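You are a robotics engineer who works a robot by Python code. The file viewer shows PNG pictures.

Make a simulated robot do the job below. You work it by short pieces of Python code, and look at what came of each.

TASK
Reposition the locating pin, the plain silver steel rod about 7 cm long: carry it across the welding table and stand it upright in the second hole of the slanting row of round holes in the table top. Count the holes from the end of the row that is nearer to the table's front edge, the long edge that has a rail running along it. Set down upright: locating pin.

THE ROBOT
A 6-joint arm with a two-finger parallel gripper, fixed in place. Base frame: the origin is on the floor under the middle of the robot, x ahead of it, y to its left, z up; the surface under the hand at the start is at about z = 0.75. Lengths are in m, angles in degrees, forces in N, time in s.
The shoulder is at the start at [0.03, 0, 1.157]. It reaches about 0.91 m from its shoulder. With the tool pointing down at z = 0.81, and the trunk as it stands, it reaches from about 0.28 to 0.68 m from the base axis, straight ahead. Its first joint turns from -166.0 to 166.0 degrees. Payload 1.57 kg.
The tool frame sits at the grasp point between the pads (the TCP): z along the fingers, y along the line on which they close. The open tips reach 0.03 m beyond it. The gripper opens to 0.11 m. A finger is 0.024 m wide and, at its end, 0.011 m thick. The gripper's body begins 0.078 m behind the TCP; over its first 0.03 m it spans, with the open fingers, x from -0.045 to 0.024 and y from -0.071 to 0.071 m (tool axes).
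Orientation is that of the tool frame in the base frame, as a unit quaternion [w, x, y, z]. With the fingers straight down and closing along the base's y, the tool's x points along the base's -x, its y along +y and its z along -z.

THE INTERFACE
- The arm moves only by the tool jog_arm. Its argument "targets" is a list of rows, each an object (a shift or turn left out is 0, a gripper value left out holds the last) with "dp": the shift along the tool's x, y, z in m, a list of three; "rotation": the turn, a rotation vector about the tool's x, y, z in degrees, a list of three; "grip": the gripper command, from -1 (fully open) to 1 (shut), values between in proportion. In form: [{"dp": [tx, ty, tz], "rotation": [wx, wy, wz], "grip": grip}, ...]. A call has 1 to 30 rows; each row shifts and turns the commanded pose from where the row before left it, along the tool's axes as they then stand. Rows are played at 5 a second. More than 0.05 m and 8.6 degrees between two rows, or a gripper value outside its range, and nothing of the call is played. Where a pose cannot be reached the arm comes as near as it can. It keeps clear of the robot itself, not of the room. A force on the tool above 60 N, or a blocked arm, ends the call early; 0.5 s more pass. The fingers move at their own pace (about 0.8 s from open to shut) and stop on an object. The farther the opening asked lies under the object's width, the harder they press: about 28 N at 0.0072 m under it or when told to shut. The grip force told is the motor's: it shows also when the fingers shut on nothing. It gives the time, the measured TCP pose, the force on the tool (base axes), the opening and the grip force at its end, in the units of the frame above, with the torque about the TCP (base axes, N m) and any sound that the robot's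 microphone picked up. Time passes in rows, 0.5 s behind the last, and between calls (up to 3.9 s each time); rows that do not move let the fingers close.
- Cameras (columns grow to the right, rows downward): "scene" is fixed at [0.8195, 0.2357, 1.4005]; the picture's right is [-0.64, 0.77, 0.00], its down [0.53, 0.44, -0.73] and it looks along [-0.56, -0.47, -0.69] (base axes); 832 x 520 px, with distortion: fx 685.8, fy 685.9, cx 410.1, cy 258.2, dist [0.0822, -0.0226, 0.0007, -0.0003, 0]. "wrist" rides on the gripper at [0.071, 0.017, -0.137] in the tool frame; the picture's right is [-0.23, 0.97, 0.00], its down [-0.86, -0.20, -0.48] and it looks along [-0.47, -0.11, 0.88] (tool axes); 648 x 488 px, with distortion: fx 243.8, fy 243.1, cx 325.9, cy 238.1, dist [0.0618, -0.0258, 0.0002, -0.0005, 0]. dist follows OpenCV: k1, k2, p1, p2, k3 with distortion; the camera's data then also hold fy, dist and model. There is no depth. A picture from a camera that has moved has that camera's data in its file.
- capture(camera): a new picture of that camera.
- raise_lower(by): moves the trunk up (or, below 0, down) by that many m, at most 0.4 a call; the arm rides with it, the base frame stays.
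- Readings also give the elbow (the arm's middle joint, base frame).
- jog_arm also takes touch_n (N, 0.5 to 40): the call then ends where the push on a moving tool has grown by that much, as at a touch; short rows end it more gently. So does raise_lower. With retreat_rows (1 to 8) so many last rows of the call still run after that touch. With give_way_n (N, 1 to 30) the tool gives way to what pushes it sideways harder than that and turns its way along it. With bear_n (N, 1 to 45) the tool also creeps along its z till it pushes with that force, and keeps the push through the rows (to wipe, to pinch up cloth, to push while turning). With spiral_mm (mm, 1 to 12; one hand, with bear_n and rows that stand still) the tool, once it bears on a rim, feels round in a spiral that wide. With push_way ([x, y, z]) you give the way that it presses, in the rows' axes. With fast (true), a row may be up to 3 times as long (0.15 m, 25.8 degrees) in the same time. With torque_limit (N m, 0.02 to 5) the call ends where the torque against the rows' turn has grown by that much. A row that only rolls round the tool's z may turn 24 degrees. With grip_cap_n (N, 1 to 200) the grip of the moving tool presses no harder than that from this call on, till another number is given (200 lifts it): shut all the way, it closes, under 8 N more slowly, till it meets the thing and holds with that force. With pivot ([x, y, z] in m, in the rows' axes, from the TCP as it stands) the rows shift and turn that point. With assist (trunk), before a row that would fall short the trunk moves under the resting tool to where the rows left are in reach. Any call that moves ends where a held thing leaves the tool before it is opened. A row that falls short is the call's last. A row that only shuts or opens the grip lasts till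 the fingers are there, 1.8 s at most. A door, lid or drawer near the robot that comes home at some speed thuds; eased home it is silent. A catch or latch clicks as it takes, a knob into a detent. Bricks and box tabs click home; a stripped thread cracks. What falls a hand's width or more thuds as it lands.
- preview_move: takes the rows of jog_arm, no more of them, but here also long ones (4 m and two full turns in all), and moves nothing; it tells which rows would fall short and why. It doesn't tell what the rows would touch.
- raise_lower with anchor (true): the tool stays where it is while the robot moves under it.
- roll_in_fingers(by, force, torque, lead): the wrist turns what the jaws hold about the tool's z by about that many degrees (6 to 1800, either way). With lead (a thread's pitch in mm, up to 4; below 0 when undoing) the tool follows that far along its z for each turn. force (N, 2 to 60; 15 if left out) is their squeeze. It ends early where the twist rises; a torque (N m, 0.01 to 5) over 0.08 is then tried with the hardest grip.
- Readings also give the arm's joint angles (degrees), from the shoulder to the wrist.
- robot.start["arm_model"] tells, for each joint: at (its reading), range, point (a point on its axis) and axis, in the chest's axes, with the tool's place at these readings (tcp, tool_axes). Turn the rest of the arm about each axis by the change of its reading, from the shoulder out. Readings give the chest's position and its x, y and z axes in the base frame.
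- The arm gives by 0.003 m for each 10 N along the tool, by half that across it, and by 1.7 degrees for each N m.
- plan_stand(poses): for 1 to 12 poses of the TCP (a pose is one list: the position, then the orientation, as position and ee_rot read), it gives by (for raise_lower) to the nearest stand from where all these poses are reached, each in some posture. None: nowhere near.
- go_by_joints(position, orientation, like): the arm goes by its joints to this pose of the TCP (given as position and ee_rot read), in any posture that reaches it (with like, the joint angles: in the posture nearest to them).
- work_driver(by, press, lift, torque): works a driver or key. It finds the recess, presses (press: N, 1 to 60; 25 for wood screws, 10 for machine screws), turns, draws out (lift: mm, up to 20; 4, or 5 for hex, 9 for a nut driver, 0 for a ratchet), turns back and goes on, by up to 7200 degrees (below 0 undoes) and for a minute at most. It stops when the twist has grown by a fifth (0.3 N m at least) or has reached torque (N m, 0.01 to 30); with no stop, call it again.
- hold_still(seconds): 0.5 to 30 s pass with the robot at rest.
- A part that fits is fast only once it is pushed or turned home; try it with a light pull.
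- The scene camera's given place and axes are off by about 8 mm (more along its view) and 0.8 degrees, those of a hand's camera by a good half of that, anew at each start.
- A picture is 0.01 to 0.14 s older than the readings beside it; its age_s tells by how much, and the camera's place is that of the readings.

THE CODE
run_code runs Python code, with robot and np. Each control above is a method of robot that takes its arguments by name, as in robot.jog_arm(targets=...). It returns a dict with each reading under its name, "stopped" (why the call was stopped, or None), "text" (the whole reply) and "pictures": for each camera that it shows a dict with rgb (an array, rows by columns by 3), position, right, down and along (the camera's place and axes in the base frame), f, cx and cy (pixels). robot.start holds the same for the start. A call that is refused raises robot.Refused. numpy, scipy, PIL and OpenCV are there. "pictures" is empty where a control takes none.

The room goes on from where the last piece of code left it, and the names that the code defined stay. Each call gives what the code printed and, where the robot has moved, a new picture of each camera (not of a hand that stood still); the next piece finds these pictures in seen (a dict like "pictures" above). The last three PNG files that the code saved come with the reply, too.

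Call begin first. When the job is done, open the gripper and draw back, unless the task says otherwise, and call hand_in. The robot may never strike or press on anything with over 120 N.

Request:
begin()

```text
The code runs in /workdir/runs/start0.
t: 0.0
position: [0.4773, -0.2576, 0.9834]
ee_rot: [-0.001, 0.0, 1.0, 0.0]
force: [0.2, 0.9, 0.6]
torque: [0.03, -0.01, 0.01]
gripper_width: 0.1099
grip_force: 0.0
joint angles: [29.9, 39.6, 0.0, 89.4, -16.0, 59.7, -45.9]
elbow: [0.2439, -0.1236, 1.3955]
trunk travel left (down, up): [-0.15, 0.44]
chest position: [0.0017, -0.0003, 1.1571]
chest axes: [[1.0, 0.0, 0.0], [0.0, 1.0, 0.0], [0.0, 0.0, 1.0]]
at 0 s; pictures: scene, wrist
```

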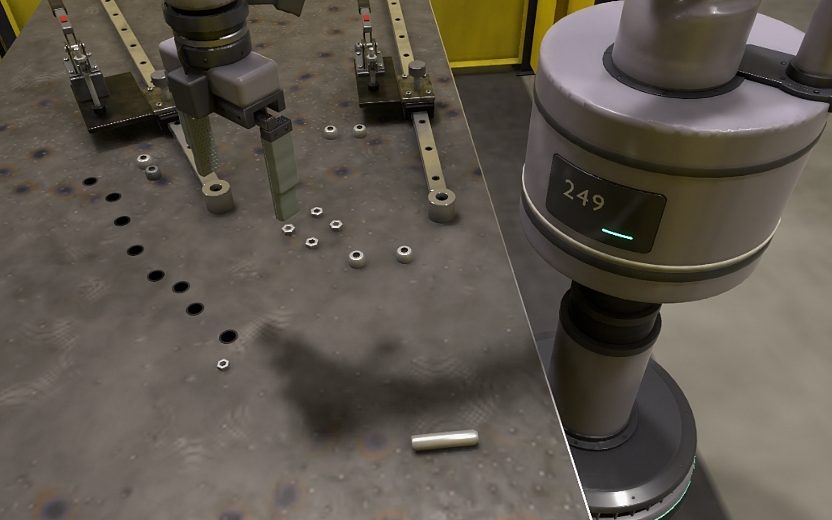

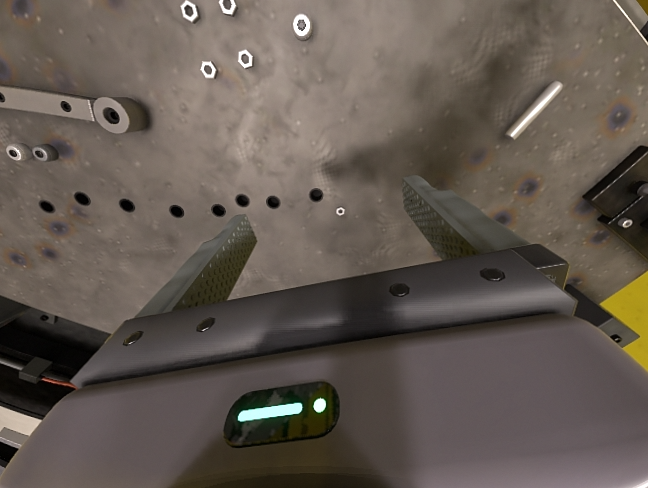

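```python
import numpy as np, cv2
from PIL import Image
from scipy.spatial.transform import Rotation as R
st=robot.start
print({k:(v if k not in('pictures',) else None) for k,v in st.items()})
for c,p in st['pictures'].items():
    print(c,{k:v for k,v in p.items() if k!='rgb'})
def save(img,name,s=2,box=None):
    im=Image.fromarray(img)
    if box: im=im.crop(box)
    im=im.resize((int(im.width*s),int(im.height*s)),Image.LANCZOS); im.save(name)
save(st['pictures']['scene']['rgb'],'s.png',2)
save(st['pictures']['wrist']['rgb'],'w.png',2)
```

```text
{'stopped': None, 'text': 't: 0.0\nposition: [0.4773, -0.2576, 0.9834]\nee_rot: [-0.001, 0.0, 1.0, 0.0]\nforce: [0.2, 0.9, 0.6]\ntorque: [0.03, -0.01, 0.01]\ngripper_width: 0.1099\ngrip_force: 0.0\njoint angles: [29.9, 39.6, 0.0, 89.4, -16.0, 59.7, -45.9]\nelbow: [0.2439, -0.1236, 1.3955]\ntrunk travel left (down, up): [-0.15, 0.44]\nchest position: [0.0017, -0.0003, 1.1571]\nchest axes: [[1.0, 0.0, 0.0], [0.0, 1.0, 0.0], [0.0, 0.0, 1.0]]', 't': 0.0, 'position': [0.4773, -0.2576, 0.9834], 'ee_rot': [-0.001, 0.0, 1.0, 0.0], 'force': [0.2, 0.9, 0.6], 'torque': [0.03, -0.01, 0.01], 'gripper_width': 0.1099, 'grip_force': 0.0, 'joint angles': [29.9, 39.6, 0.0, 89.4, -16.0, 59.7, -45.9], 'elbow': [0.2439, -0.1236, 1.3955], 'trunk travel left (down, up)': [-0.15, 0.44], 'chest position': [0.0017, -0.0003, 1.1571], 'chest axes': [[1.0, 0.0, 0.0], [0.0, 1.0, 0.0], [0.0, 0.0, 1.0]], 'pictures': None, 'arm_model': {'at': [29.94, 39.59, 0.0, 89.39, -16.0, 59.65, -45.94], 'range': [[-164.0, 164.0], [-84.0, 118.0], [0.0, 0.0], [2.0, 147.0], [-164.0, 164.0], [-164.0, 164.0], [-172.0, 172.0]], 'point': [[0.03, 0.0, -0.1619], [0.03, 0.0, 0.0], [0.0869, -0.0328, 0.0793], [0.2439, -0.1232, 0.2412], [0.3321, -0.174, 0.2058], [0.4772, -0.2576,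 0.0703], [0.4772, -0.2576, 0.0003]], 'axis': [[0.0, 0.0, -1.0], [0.4991, 0.8665, 0.0], [0.0, 0.0, 0.0], [0.4991, 0.8665, 0.0], [0.6736, -0.388, -0.629], [0.6223, 0.6022, -0.5001], [0.0, 0.0, -1.0]], 'slides': [False, False, False, False, False, False, False], 'tcp': [0.4772, -0.2576, -0.1727], 'tool_axes': [[-1.0, 0.0, 0.0], [0.0, 1.0, 0.0], [0.0, 0.0, -1.0]]}}
scene {'position': array([0.8195, 0.2357, 1.4005]), 'right': array([-0.6396,  0.7687,  0.    ]), 'down': array([ 0.527 ,  0.4385, -0.728 ]), 'along': array([-0.5596, -0.4657, -0.6855]), 'f': 685.8, 'cx': 410.1, 'cy': 258.2, 'fy': 685.9, 'dist': array([ 0.0822, -0.0226,  0.0007, -0.0003,  0.    ]), 'model': 'radial', 'age_s': 0.022}
wrist {'position': array([ 0.4061, -0.2417,  1.1197]), 'right': array([ 0.2273,  0.9738, -0.0013]), 'down': array([ 0.8554, -0.199 ,  0.4782]), 'along': array([ 0.4654, -0.1098, -0.8783]), 'f': 243.8, 'cx': 325.9, 'cy': 238.1, 'fy': 243.1, 'dist': array([ 0.0618, -0.0258,  0.0002, -0.0005,  0.    ]), 'model': 'radial', 'age_s': 0.026}
at 0 s; pictures: s.png, w.png
```

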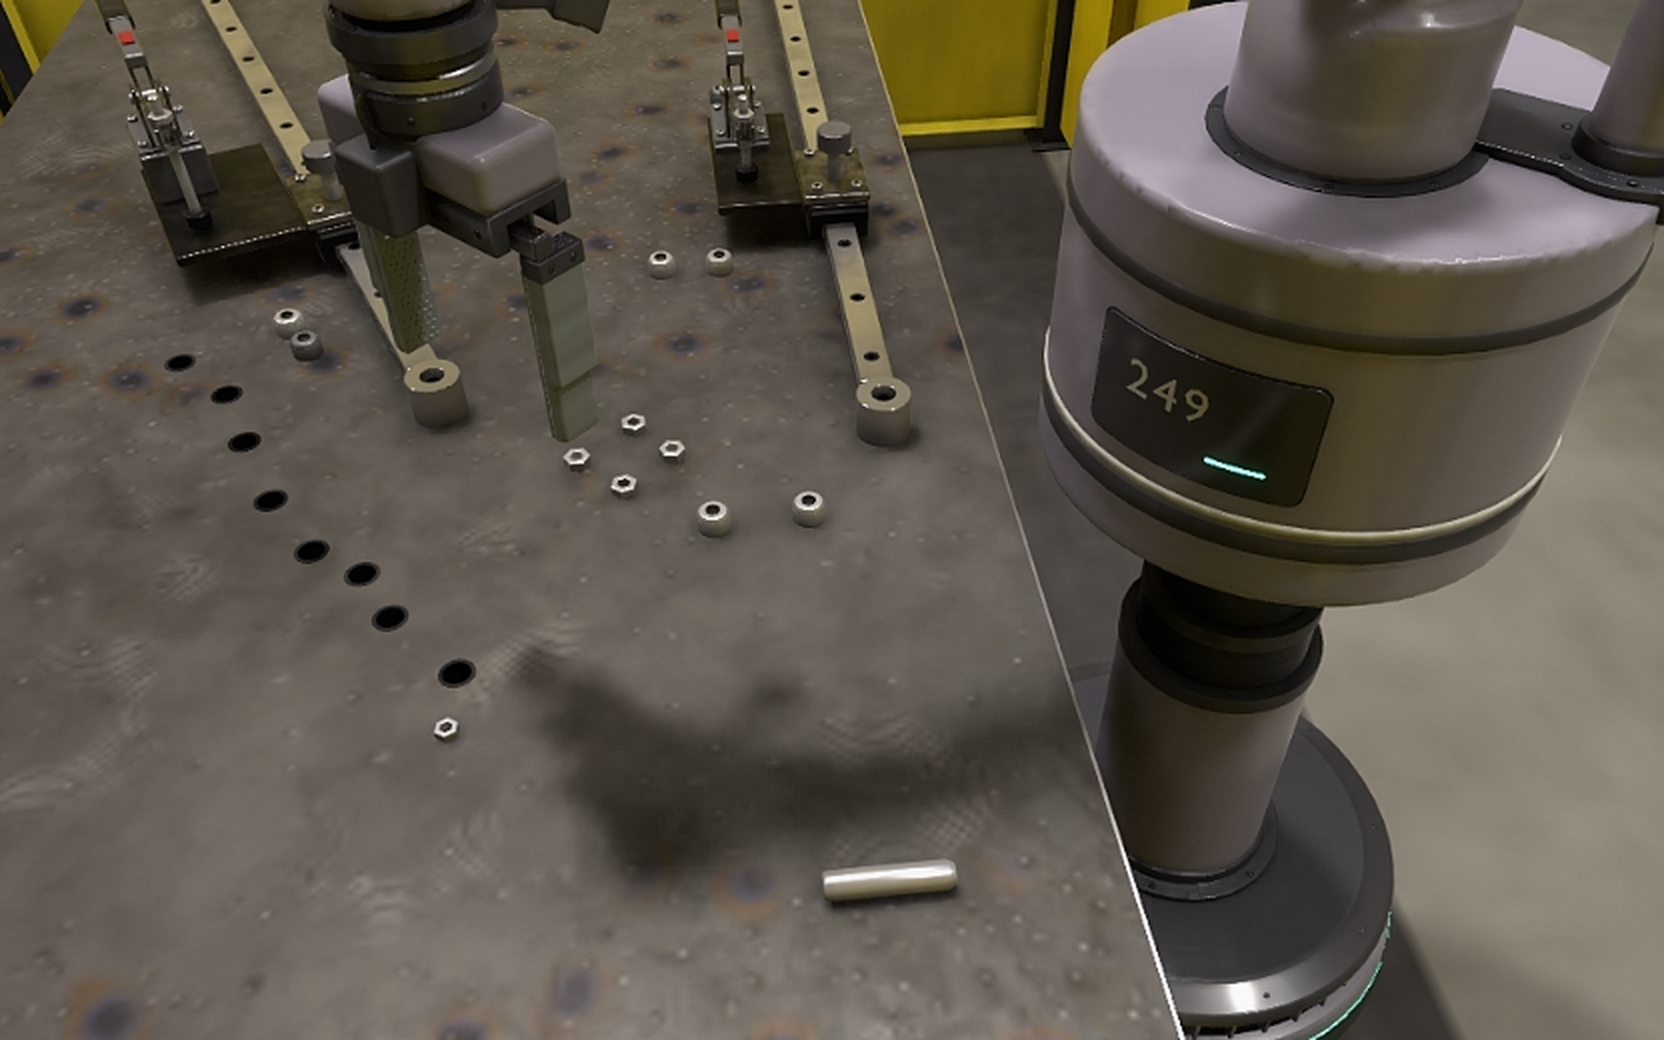

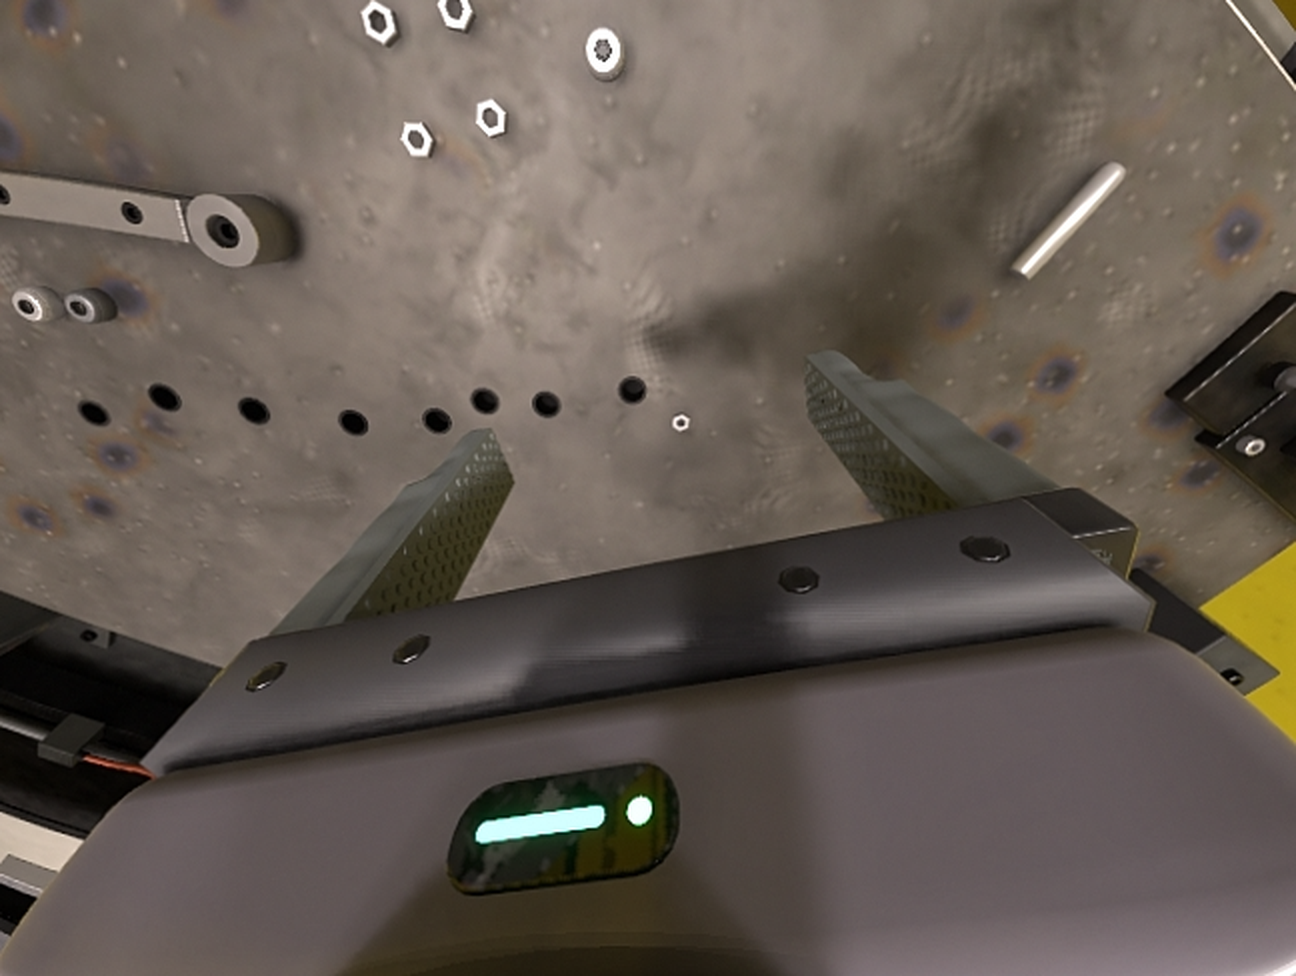

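```python
def ray(p,u,v):
    K=np.array([[p['f'],0,p['cx']],[0,p['fy'],p['cy']],[0,0,1]])
    xy=cv2.undistortPointsIter(np.array([[[u,v]]],float),K,np.array(p['dist']),None,None,(3,100,1e-10))[0,0]
    d=xy[0]*np.array(p['right'])+xy[1]*np.array(p['down'])+np.array(p['along'])
    return np.array(p['position']),d/np.linalg.norm(d)
def onz(p,u,v,z=0.75):
    o,d=ray(p,u,v); return o+d*(z-o[2])/d[2]
def proj(p,X):
    K=np.array([[p['f'],0,p['cx']],[0,p['fy'],p['cy']],[0,0,1]])
    X=np.atleast_2d(X)-p['position']
    c=np.stack([X@p['right'],X@p['down'],X@p['along']],1)
    return cv2.projectPoints(c,np.zeros(3),np.zeros(3),K,np.array(p['dist']))[0][:,0]
def tri(rays):
    A=np.zeros((3,3));b=np.zeros(3)
    for o,d in rays:
        M=np.eye(3)-np.outer(d,d);A+=M;b+=M@o
    X=np.linalg.solve(A,b)
    return X,[np.linalg.norm(np.cross(X-o,d)) for o,d in rays]
np.set_printoptions(precision=4,suppress=True)
S0=st['pictures']['scene'];W0=st['pictures']['wrist']
hs=[(180,362),(227,394),(244,441),(270,500),(312,551),(361,573),(390,617),(456,672)]
hw=[(93,412),(164,397),(254,410),(353,422),(437,420),(484,400),(546,403),(632,389)]
for a,b in zip(hs,hw):
    a=np.array(a)/2-.25;b=np.array(b)/2-.25
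    print(onz(S0,*a),onz(W0,*b),tri([ray(S0,*a),ray(W0,*b)]))
print('pin')
for a,b in [((824,886),(1021,271)),((956,874),(1118,168))]:
    a=np.array(a)/2-.25;b=np.array(b)/2-.25
    print(onz(S0,*a,.758),onz(W0,*b,.758),tri([ray(S0,*a),ray(W0,*b)]))
print('near edge',[onz(S0,u/2,v/2) for u,v in [(862,0),(1000,460),(1182,1035)]])
print('far edge',[onz(S0,u/2,v/2) for u,v in [(0,120),(85,0)]],[onz(W0,u/2,v/2) for u,v in [(0,592),(220,668)]])
print('rail1',[onz(S0,u/2,v/2,.77) for u,v in [(790,0),(884,395)]])
print('rail2',[onz(S0,u/2,v/2,.77) for u,v in [(215,0),(433,378)]])
```

```text
[ 0.4703 -0.6975  0.75  ] [ 0.4473 -0.6987  0.75  ] (array([ 0.4517, -0.7453,  0.7146]), [np.float64(0.001797150299308802), np.float64(0.0017971502993088205)])
[ 0.4703 -0.6359  0.75  ] [ 0.4489 -0.637   0.75  ] (array([ 0.4535, -0.6746,  0.7182]), [np.float64(0.0024907268215677825), np.float64(0.0024907268215675084)])
[ 0.4939 -0.5788  0.75  ] [ 0.4733 -0.5777  0.75  ] (array([ 0.4801, -0.6076,  0.7224]), [np.float64(0.0037845787688060403), np.float64(0.0037845787688060286)])
[ 0.519  -0.5103  0.75  ] [ 0.4992 -0.5094  0.75  ] (array([ 0.5076, -0.5314,  0.7264]), [np.float64(0.004335275679337361), np.float64(0.0043352756793373646)])
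[ 0.5309 -0.4459  0.75  ] [ 0.5122 -0.4445  0.75  ] (array([ 0.5209, -0.4602,  0.7304]), [np.float64(0.00498735466951209), np.float64(0.004987354669511996)])
[ 0.523  -0.4041  0.75  ] [ 0.5046 -0.4015  0.75  ] (array([ 0.5131, -0.4144,  0.7327]), [np.float64(0.0059059451636501925), np.float64(0.005905945163650096)])
[ 0.5354 -0.3577  0.75  ] [ 0.5177 -0.355   0.75  ] (array([ 0.5265, -0.3645,  0.7353]), [np.float64(0.006120602796896667), np.float64(0.006120602796896509)])
[ 0.5384 -0.2895  0.75  ] [ 0.5219 -0.2856  0.75  ] (array([ 0.5302, -0.2918,  0.7393]), [np.float64(0.0067547063536382325), np.float64(0.006754706353638115)])
pin
[ 0.5127 -0.0173  0.758 ] [ 0.5005 -0.0106  0.758 ] (array([ 0.5061, -0.0144,  0.7566]), [np.float64(0.0068206383853757655), np.float64(0.006820638385375845)])
[0.4621 0.0321 0.758 ] [0.4525 0.0392 0.758 ] (array([0.4569, 0.0346, 0.7585]), [np.float64(0.005691292533460132), np.float64(0.0056912925334600545)])
near edge [array([-0.398 , -0.7158,  0.75  ]), array([ 0.1597, -0.1444,  0.75  ]), array([0.4592, 0.1656, 0.75  ])]
far edge [array([ 0.3647, -1.1636,  0.75  ]), array([ 0.1684, -1.3575,  0.75  ])] [array([ 0.5837, -0.9255,  0.75  ]), array([ 0.7236, -0.7832,  0.75  ])]
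rail1 [array([-0.31  , -0.7473,  0.77  ]), array([ 0.1739, -0.2401,  0.77  ])]
rail2 [array([ 0.0981, -1.2109,  0.77  ]), array([ 0.3736, -0.5107,  0.77  ])]
at 0 s; pictures: none, as the robot has not moved
```

```python
last=dict(st)
def Rq(q): return R.from_quat([q[1],q[2],q[3],q[0]])
def qR(r):
    q=r.as_quat(); return [float(q[3]),float(q[0]),float(q[1]),float(q[2])]
DOWN=R.from_matrix(np.diag([-1.,1,-1]))
def cur(): return np.array(last['position']),Rq(last['ee_rot'])
def rows_to(p1,r1,p0=None,r0=None,step=0.03,astep=6.,grip=None,n=None):
    if p0 is None: p0,r0=cur()
    p1=np.array(p1,float)
    rv=(r0.inv()*r1).as_rotvec()
    if n is None: n=max(1,int(np.ceil(max(np.linalg.norm(p1-p0)/step,np.degrees(np.linalg.norm(rv))/astep))))
    rows=[];r=r0
    for i in range(n):
        row={'dp':[float(x) for x in r.inv().apply((p1-p0)/n)],'rotation':[float(x) for x in np.degrees(rv/n)]}
        if grip is not None: row['grip']=grip
        rows.append(row); r=r*R.from_rotvec(rv/n)
    return rows
def upd(res,show=True):
    global last
    if 'position' in res: last=res
    if show: print({k:res.get(k) for k in ('t','stopped','position','ee_rot','force','torque','gripper_width','grip_force','joint angles')})
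    return res
def move(p1,r1=None,step=0.03,astep=6.,grip=None,show=True,**kw):
    if r1 is None: r1=cur()[1]
    rows=rows_to(p1,r1,step=step,astep=astep,grip=grip)
    for i in range(0,len(rows),30):
        res=upd(robot.jog_arm(targets=rows[i:i+30],**kw),show)
        if res['stopped']: print('STOP',res['text']);break
    return res
def prev(p1,r1,p0=None,r0=None):
    rows=rows_to(p1,r1,p0,r0,step=0.05,astep=8)
    if len(rows)>30: rows=rows_to(p1,r1,p0,r0,n=30)
    return robot.preview_move(targets=rows)['text']
def Rz(a): return R.from_euler('z',a,degrees=True)
def Ry(a): return R.from_euler('y',a,degrees=True)
def Rx(a): return R.from_euler('x',a,degrees=True)
r1=Rz(-44)*Ry(-35)*DOWN
print(r1.as_matrix())
print(prev([0.55,-0.40,1.05],r1))
```

```text
[[-0.5892  0.6947  0.4126]
 [ 0.569   0.7193 -0.3984]
 [-0.5736  0.     -0.8192]]
every row is in reach
at 0 s; pictures: scene, wrist
```

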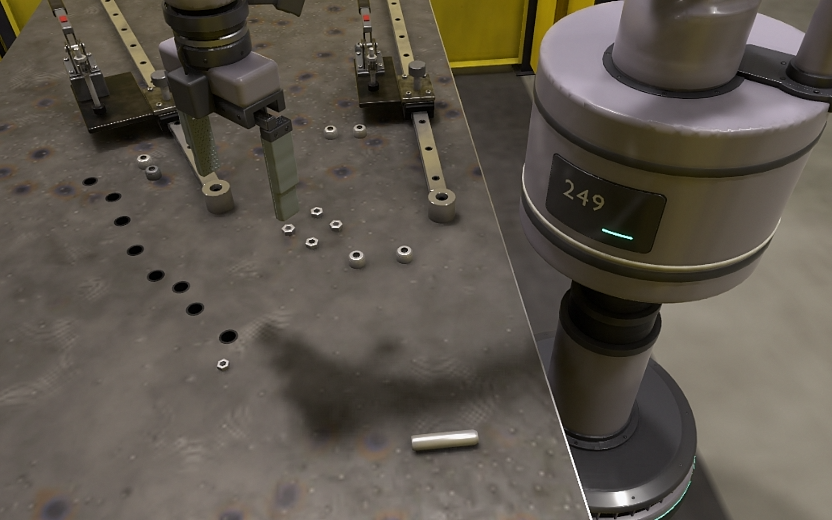

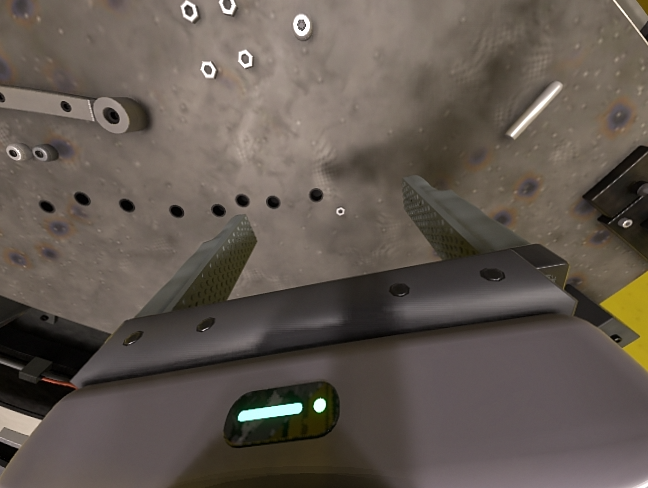

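```python
views=[W0]
res=move([0.55,-0.40,1.05],r1)
W1=robot.capture(camera='wrist')['pictures']['wrist'];views.append(W1)
save(W1['rgb'],'w.png',2)
```

```text
{'t': 2.5, 'stopped': None, 'position': [0.5491, -0.4, 1.0496], 'ee_rot': [0.281, 0.359, 0.883, -0.111], 'force': [-0.2, -0.9, 1.0], 'torque': [-0.05, -0.01, -0.01], 'gripper_width': 0.1099, 'grip_force': 0.1, 'joint angles': [36.1, 37.8, 0.0, 88.3, -18.3, 22.6, 12.8]}
at 2 s; pictures: scene, wrist, w.png
```

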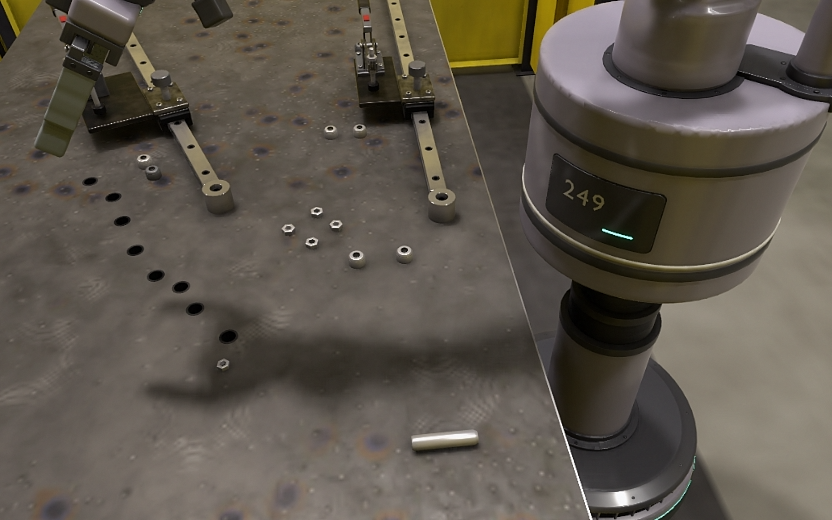

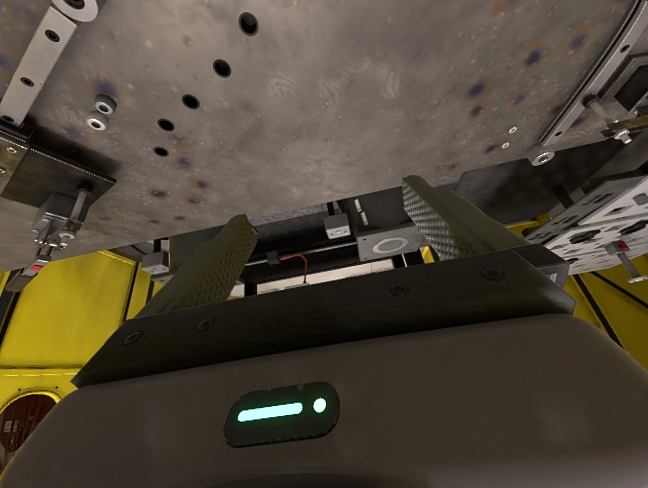

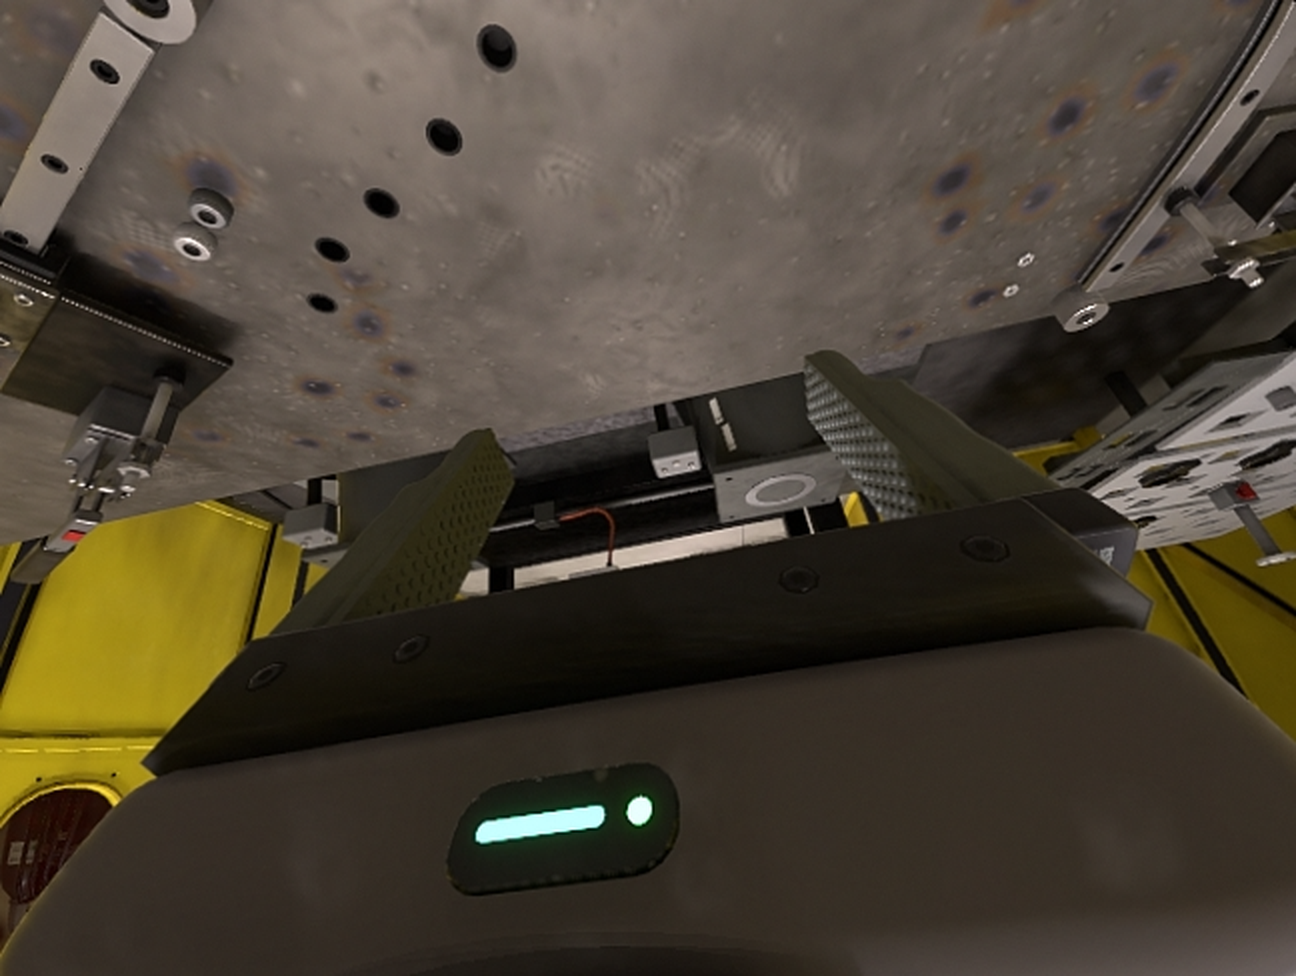

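```python
def wcap():
    p=robot.capture(camera='wrist')['pictures']['wrist']; p['tcp']=cur(); views.append(p); return p
r2=Rz(-44)*Ry(-55)*DOWN
print(prev([0.60,-0.45,1.15],r2))
r3=Rz(-100)*Ry(-45)*DOWN
print(prev([0.40,-0.55,1.15],r3,np.array([0.60,-0.45,1.15]),r2))
r4=Rz(20)*Ry(-45)*DOWN
print(prev([0.62,-0.1,1.12],r4,np.array([0.60,-0.45,1.15]),r2))
```

```text
every row is in reach
every row is in reach
every row is in reach
at 2 s; pictures: scene, wrist
```

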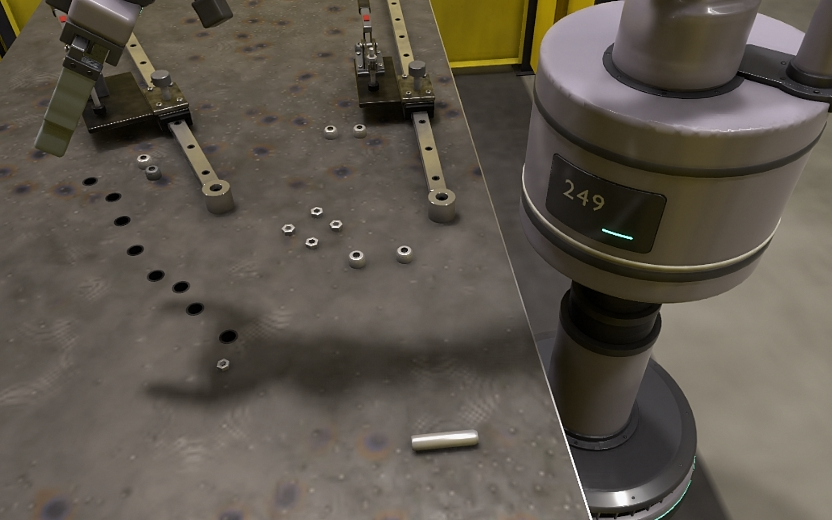

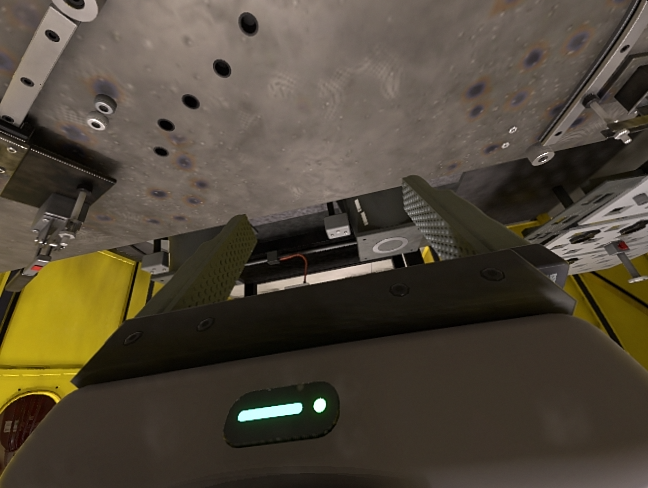

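```python
move([0.60,-0.45,1.15],r2); A=wcap(); save(A['rgb'][::-1,::-1].copy(),'a.png',2)
move([0.40,-0.55,1.15],r3); B=wcap(); save(B['rgb'][::-1,::-1].copy(),'b.png',2)
move([0.60,-0.45,1.15],r2)
move([0.62,-0.1,1.15],r4); C=wcap(); save(C['rgb'][::-1,::-1].copy(),'c.png',2)
```

```text
{'t': 4.0, 'stopped': None, 'position': [0.6016, -0.4498, 1.1509], 'ee_rot': [0.426, 0.331, 0.824, -0.173], 'force': [0.1, -0.3, -0.5], 'torque': [-0.01, 0.03, -0.04], 'gripper_width': 0.1099, 'grip_force': 0.0, 'joint angles': [35.9, 36.6, 0.0, 81.9, -46.4, 11.1, 44.8]}
{'t': 6.6, 'stopped': None, 'position': [0.3996, -0.5505, 1.1504], 'ee_rot': [0.248, 0.707, 0.593, -0.294], 'force': [0.7, 0.1, -0.4], 'torque': [0.02, 0.02, -0.01], 'gripper_width': 0.1099, 'grip_force': 0.2, 'joint angles': [43.7, 38.8, 0.0, 72.4, -65.1, 60.2, 66.0]}
{'t': 9.1, 'stopped': None, 'position': [0.5999, -0.4486, 1.1497], 'ee_rot': [0.428, 0.333, 0.822, -0.173], 'force': [0.2, 0.1, -0.2], 'torque': [-0.01, -0.01, 0.03], 'gripper_width': 0.1099, 'grip_force': 0.1, 'joint angles': [35.9, 36.5, 0.0, 82.6, -49.9, 10.5, 49.0]}
{'t': 12.0, 'stopped': None, 'position': [0.6206, -0.101, 1.1508], 'ee_rot': [0.376, -0.159, 0.911, 0.063], 'force': [-0.9, -0.1, -0.3], 'torque': [-0.01, -0.01, 0.02], 'gripper_width': 0.1099, 'grip_force': 0.0, 'joint angles': [20.1, 23.0, 0.0, 98.7, 44.6, 38.8, -90.4]}
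at 12 s; pictures: scene, wrist, a.png, b.png, c.png
```

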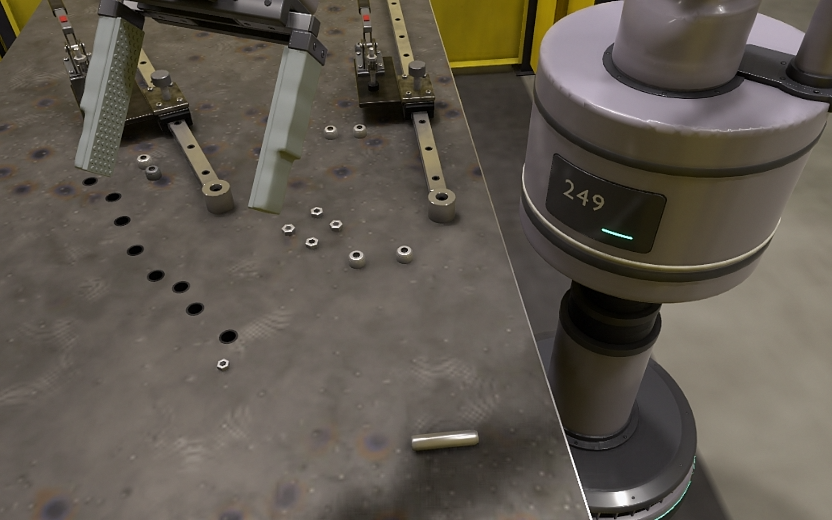

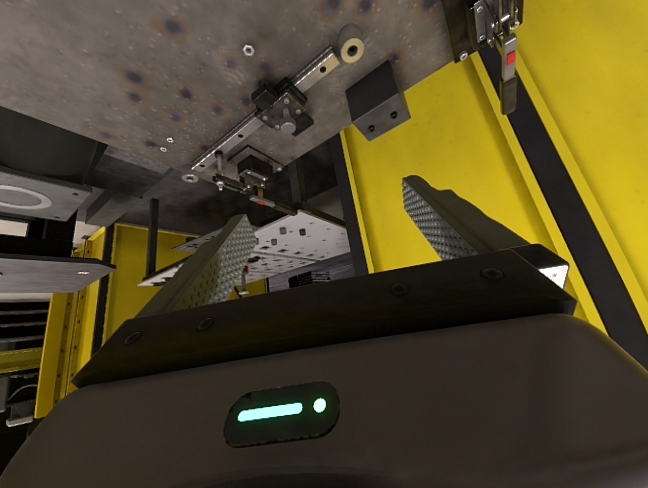

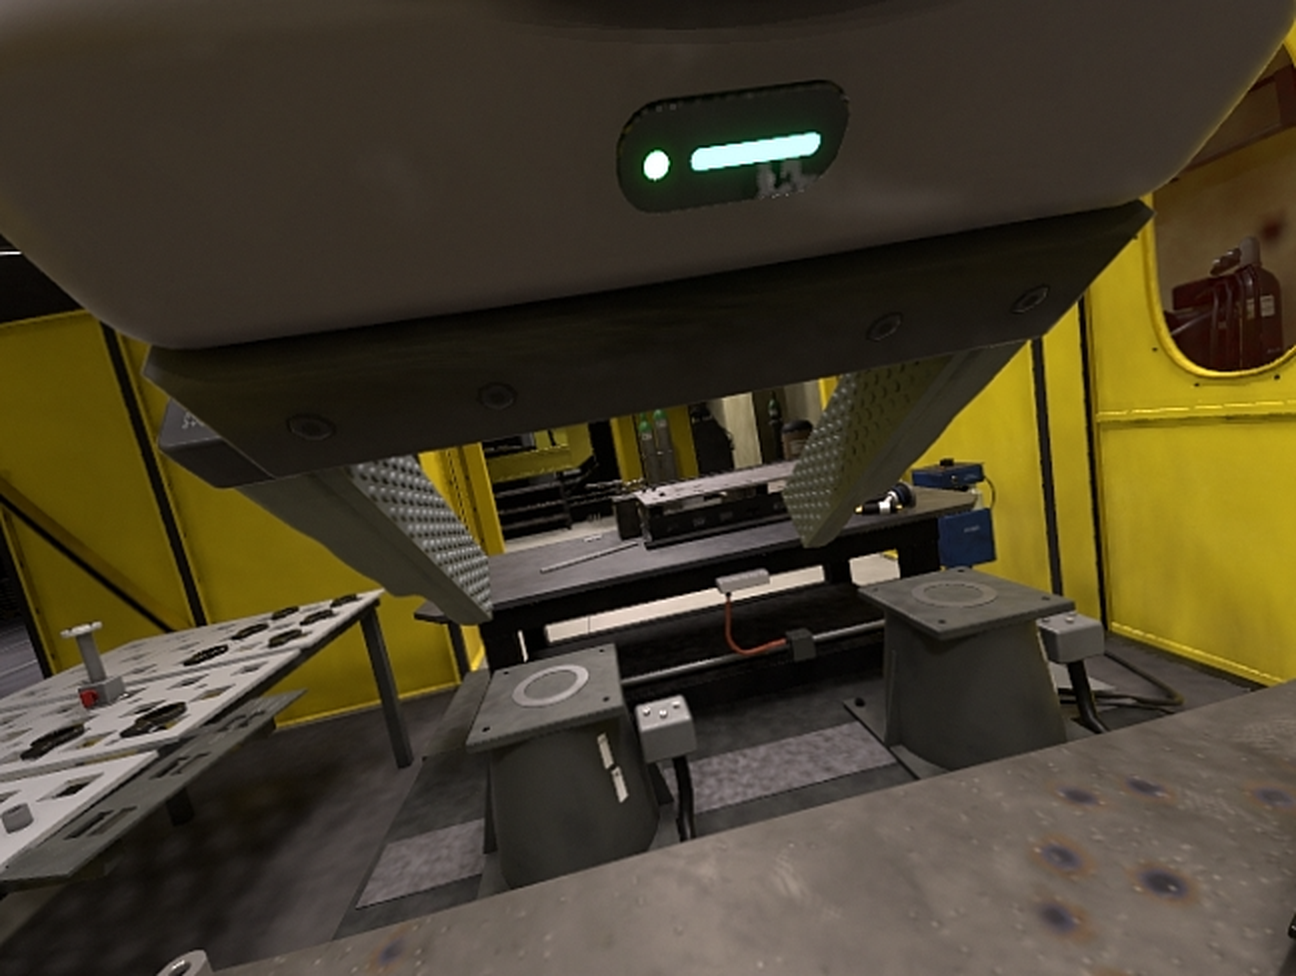

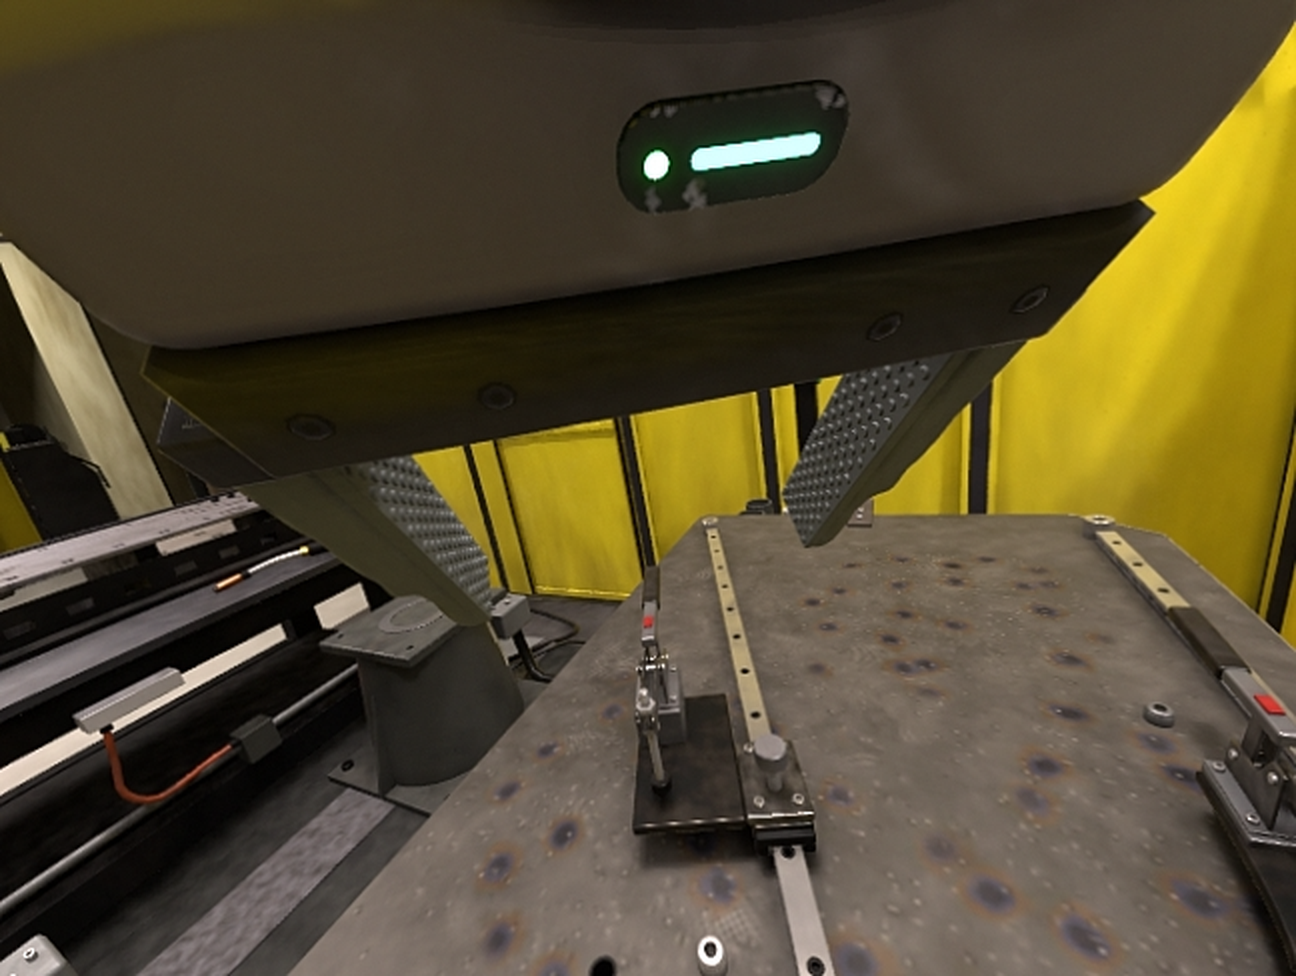

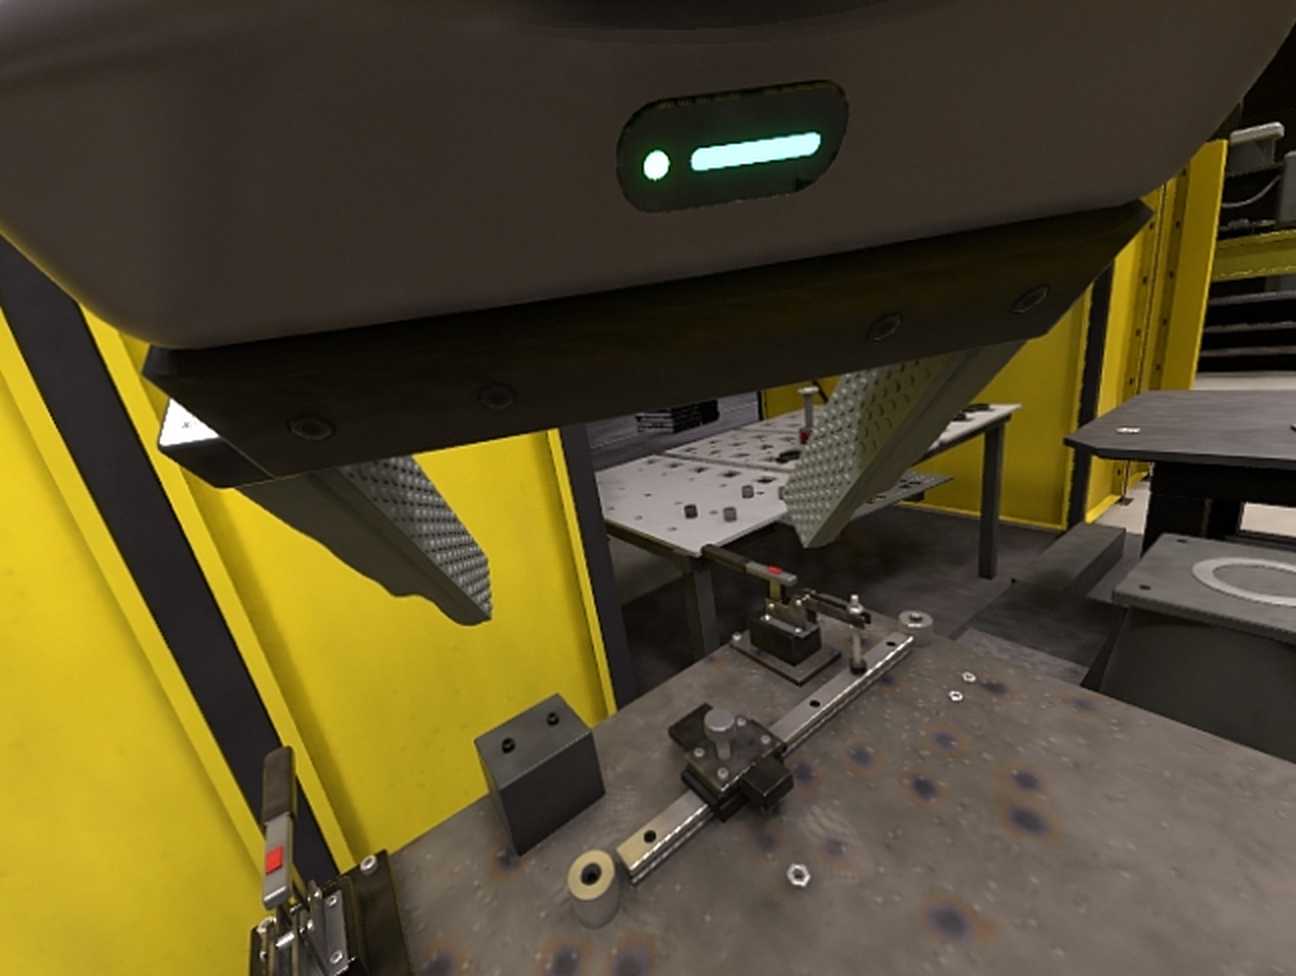

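```python
move([0.50,0.0,1.0],DOWN)
move([0.50,0.0,0.86],DOWN)
P1=wcap(); save(P1['rgb'],'w.png',2)
```

```text
{'t': 14.3, 'stopped': None, 'position': [0.4983, 0.0026, 1.0026], 'ee_rot': [0.001, -0.005, 1.0, 0.0], 'force': [0.1, -0.7, 0.6], 'torque': [0.01, 0.01, -0.03], 'gripper_width': 0.1099, 'grip_force': 0.0, 'joint angles': [-0.3, 31.1, 0.0, 101.1, -14.8, 55.7, -15.0]}
{'t': 15.8, 'stopped': None, 'position': [0.4993, 0.0004, 0.8582], 'ee_rot': [-0.001, 0.005, 1.0, 0.004], 'force': [-0.2, -0.4, 1.5], 'torque': [0.02, -0.03, 0.0], 'gripper_width': 0.1099, 'grip_force': 0.0, 'joint angles': [0.2, 48.4, 0.0, 101.8, -8.2, 34.7, -9.2]}
at 16 s; pictures: scene, wrist, w.png
```

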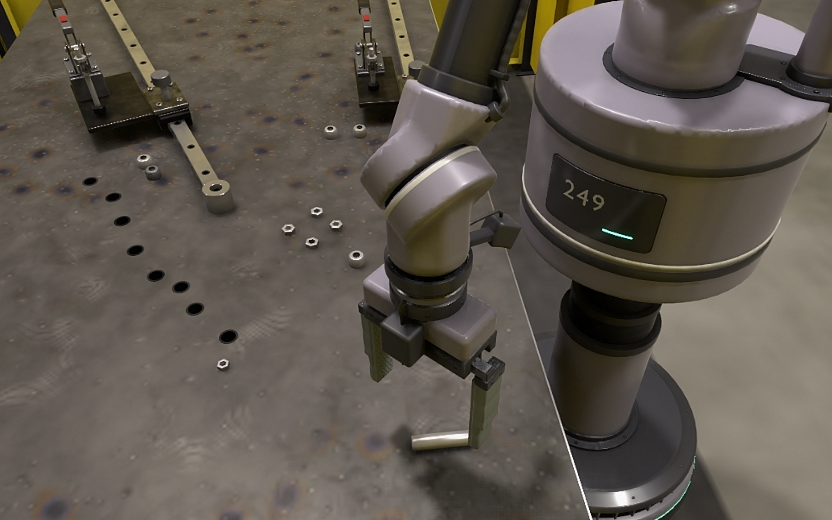

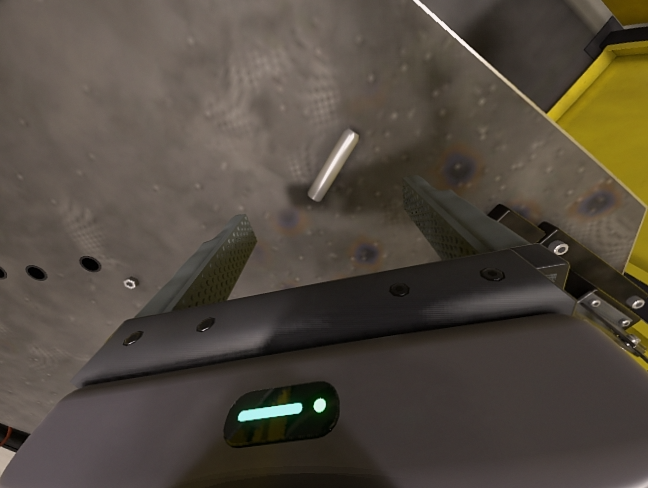

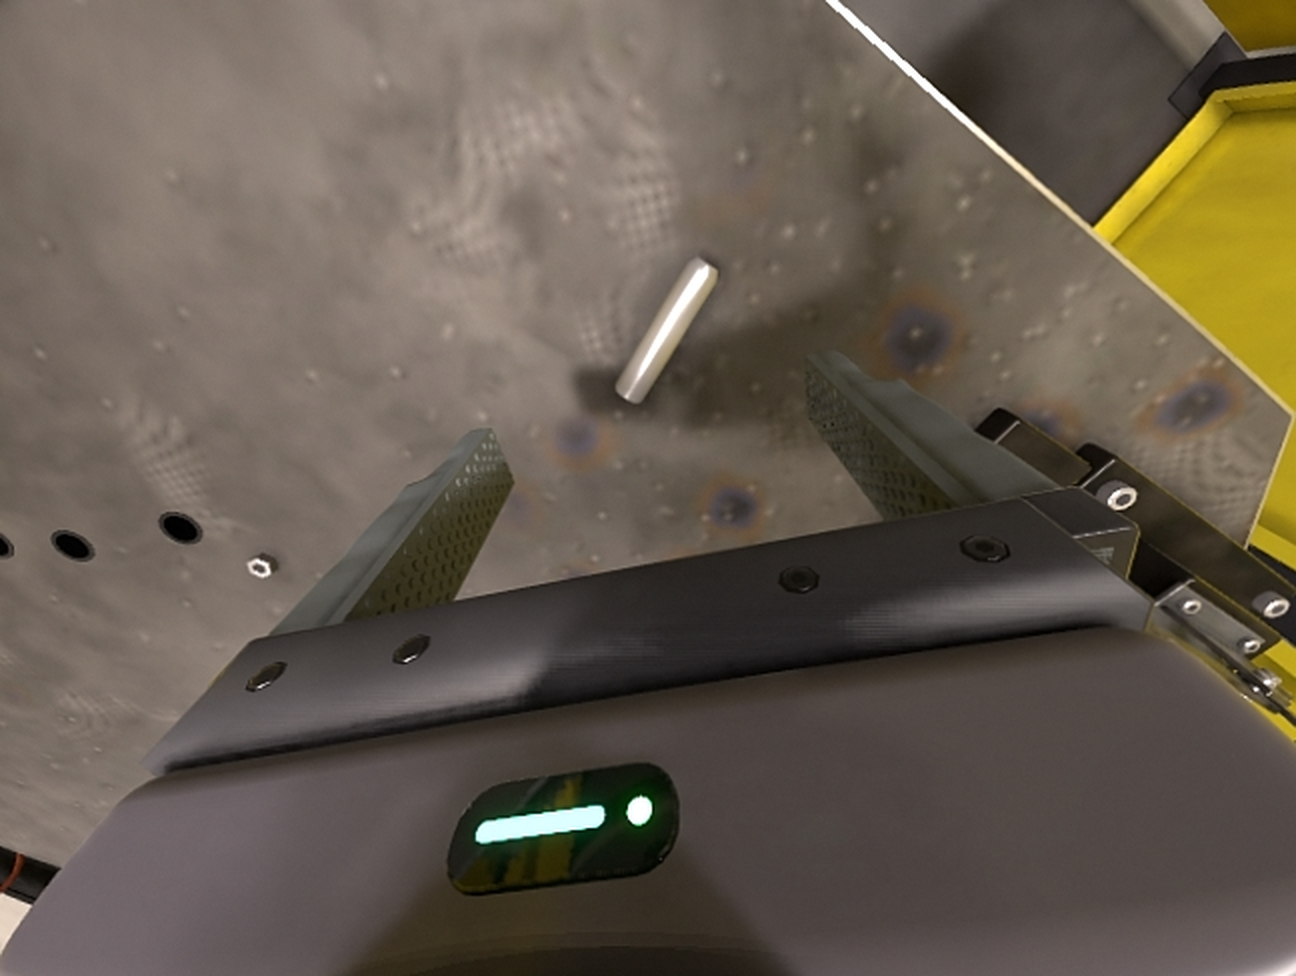

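```python
def settle(s=0.8,show=False): return upd(robot.hold_still(seconds=s),show)
def look(p,r,s=1.0):
    move(p,r,show=False); settle(s,True); return wcap()
def crop(p,X,h=50,s=6):
    u,v=proj(p,np.array(X))[0]; u=int(round(u));v=int(round(v))
    im=Image.fromarray(p['rgb']).crop((u-h,v-h,u+h,v+h)).resize((2*h*s,2*h*s),Image.BICUBIC)
    return im,(u-h,v-h)
def sheet(ims,name,cols=3):
    w,h=ims[0].size; n=len(ims); cols=min(cols,n)
    S=Image.new('RGB',(w*cols,h*((n+cols-1)//cols)))
    for i,im in enumerate(ims): S.paste(im,((i%cols)*w,(i//cols)*h))
    S.save(name)
pinc=np.array([0.478,0.013,0.758])
PV=[]
for yaw in (0,-45,45):
    r=Rz(yaw)*DOWN
    PV.append(look(pinc+r.apply([-0.03,0,-0.05]),r))
ims=[crop(p,pinc,60,5) for p in PV]
print([i[1] for i in ims])
sheet([i[0] for i in ims],'p.png')
save(S0['rgb'],'s.png',8,(400,415,495,465))
```

```text
{'t': 17.7, 'stopped': None, 'position': [0.5088, 0.0105, 0.8064], 'ee_rot': [0.001, -0.003, 1.0, -0.003], 'force': [0.2, 0.7, -0.2], 'torque': [-0.02, -0.01, -0.01], 'gripper_width': 0.1099, 'grip_force': 0.0, 'joint angles': [-1.4, 56.2, 0.0, 97.8, -8.2, 29.9, -6.0]}
{'t': 20.6, 'stopped': None, 'position': [0.4986, -0.0072, 0.8081], 'ee_rot': [-0.001, 0.383, 0.924, 0.0], 'force': [-0.3, -0.9, -0.1], 'torque': [0.0, 0.01, -0.05], 'gripper_width': 0.1099, 'grip_force': 0.0, 'joint angles': [1.0, 55.2, 0.0, 99.9, -7.1, 28.8, 36.4]}
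{'t': 25.1, 'stopped': None, 'position': [0.5004, 0.0342, 0.808], 'ee_rot': [0.0, -0.382, 0.924, 0.0], 'force': [-0.3, 0.1, 0.1], 'torque': [-0.02, 0.0, 0.02], 'gripper_width': 0.1099, 'grip_force': 0.0, 'joint angles': [-4.2, 55.2, 0.0, 99.6, -7.4, 29.1, -48.2]}
[(262, 109), (256, 110), (258, 110)]
at 25 s; pictures: scene, wrist, p.png, s.png
```

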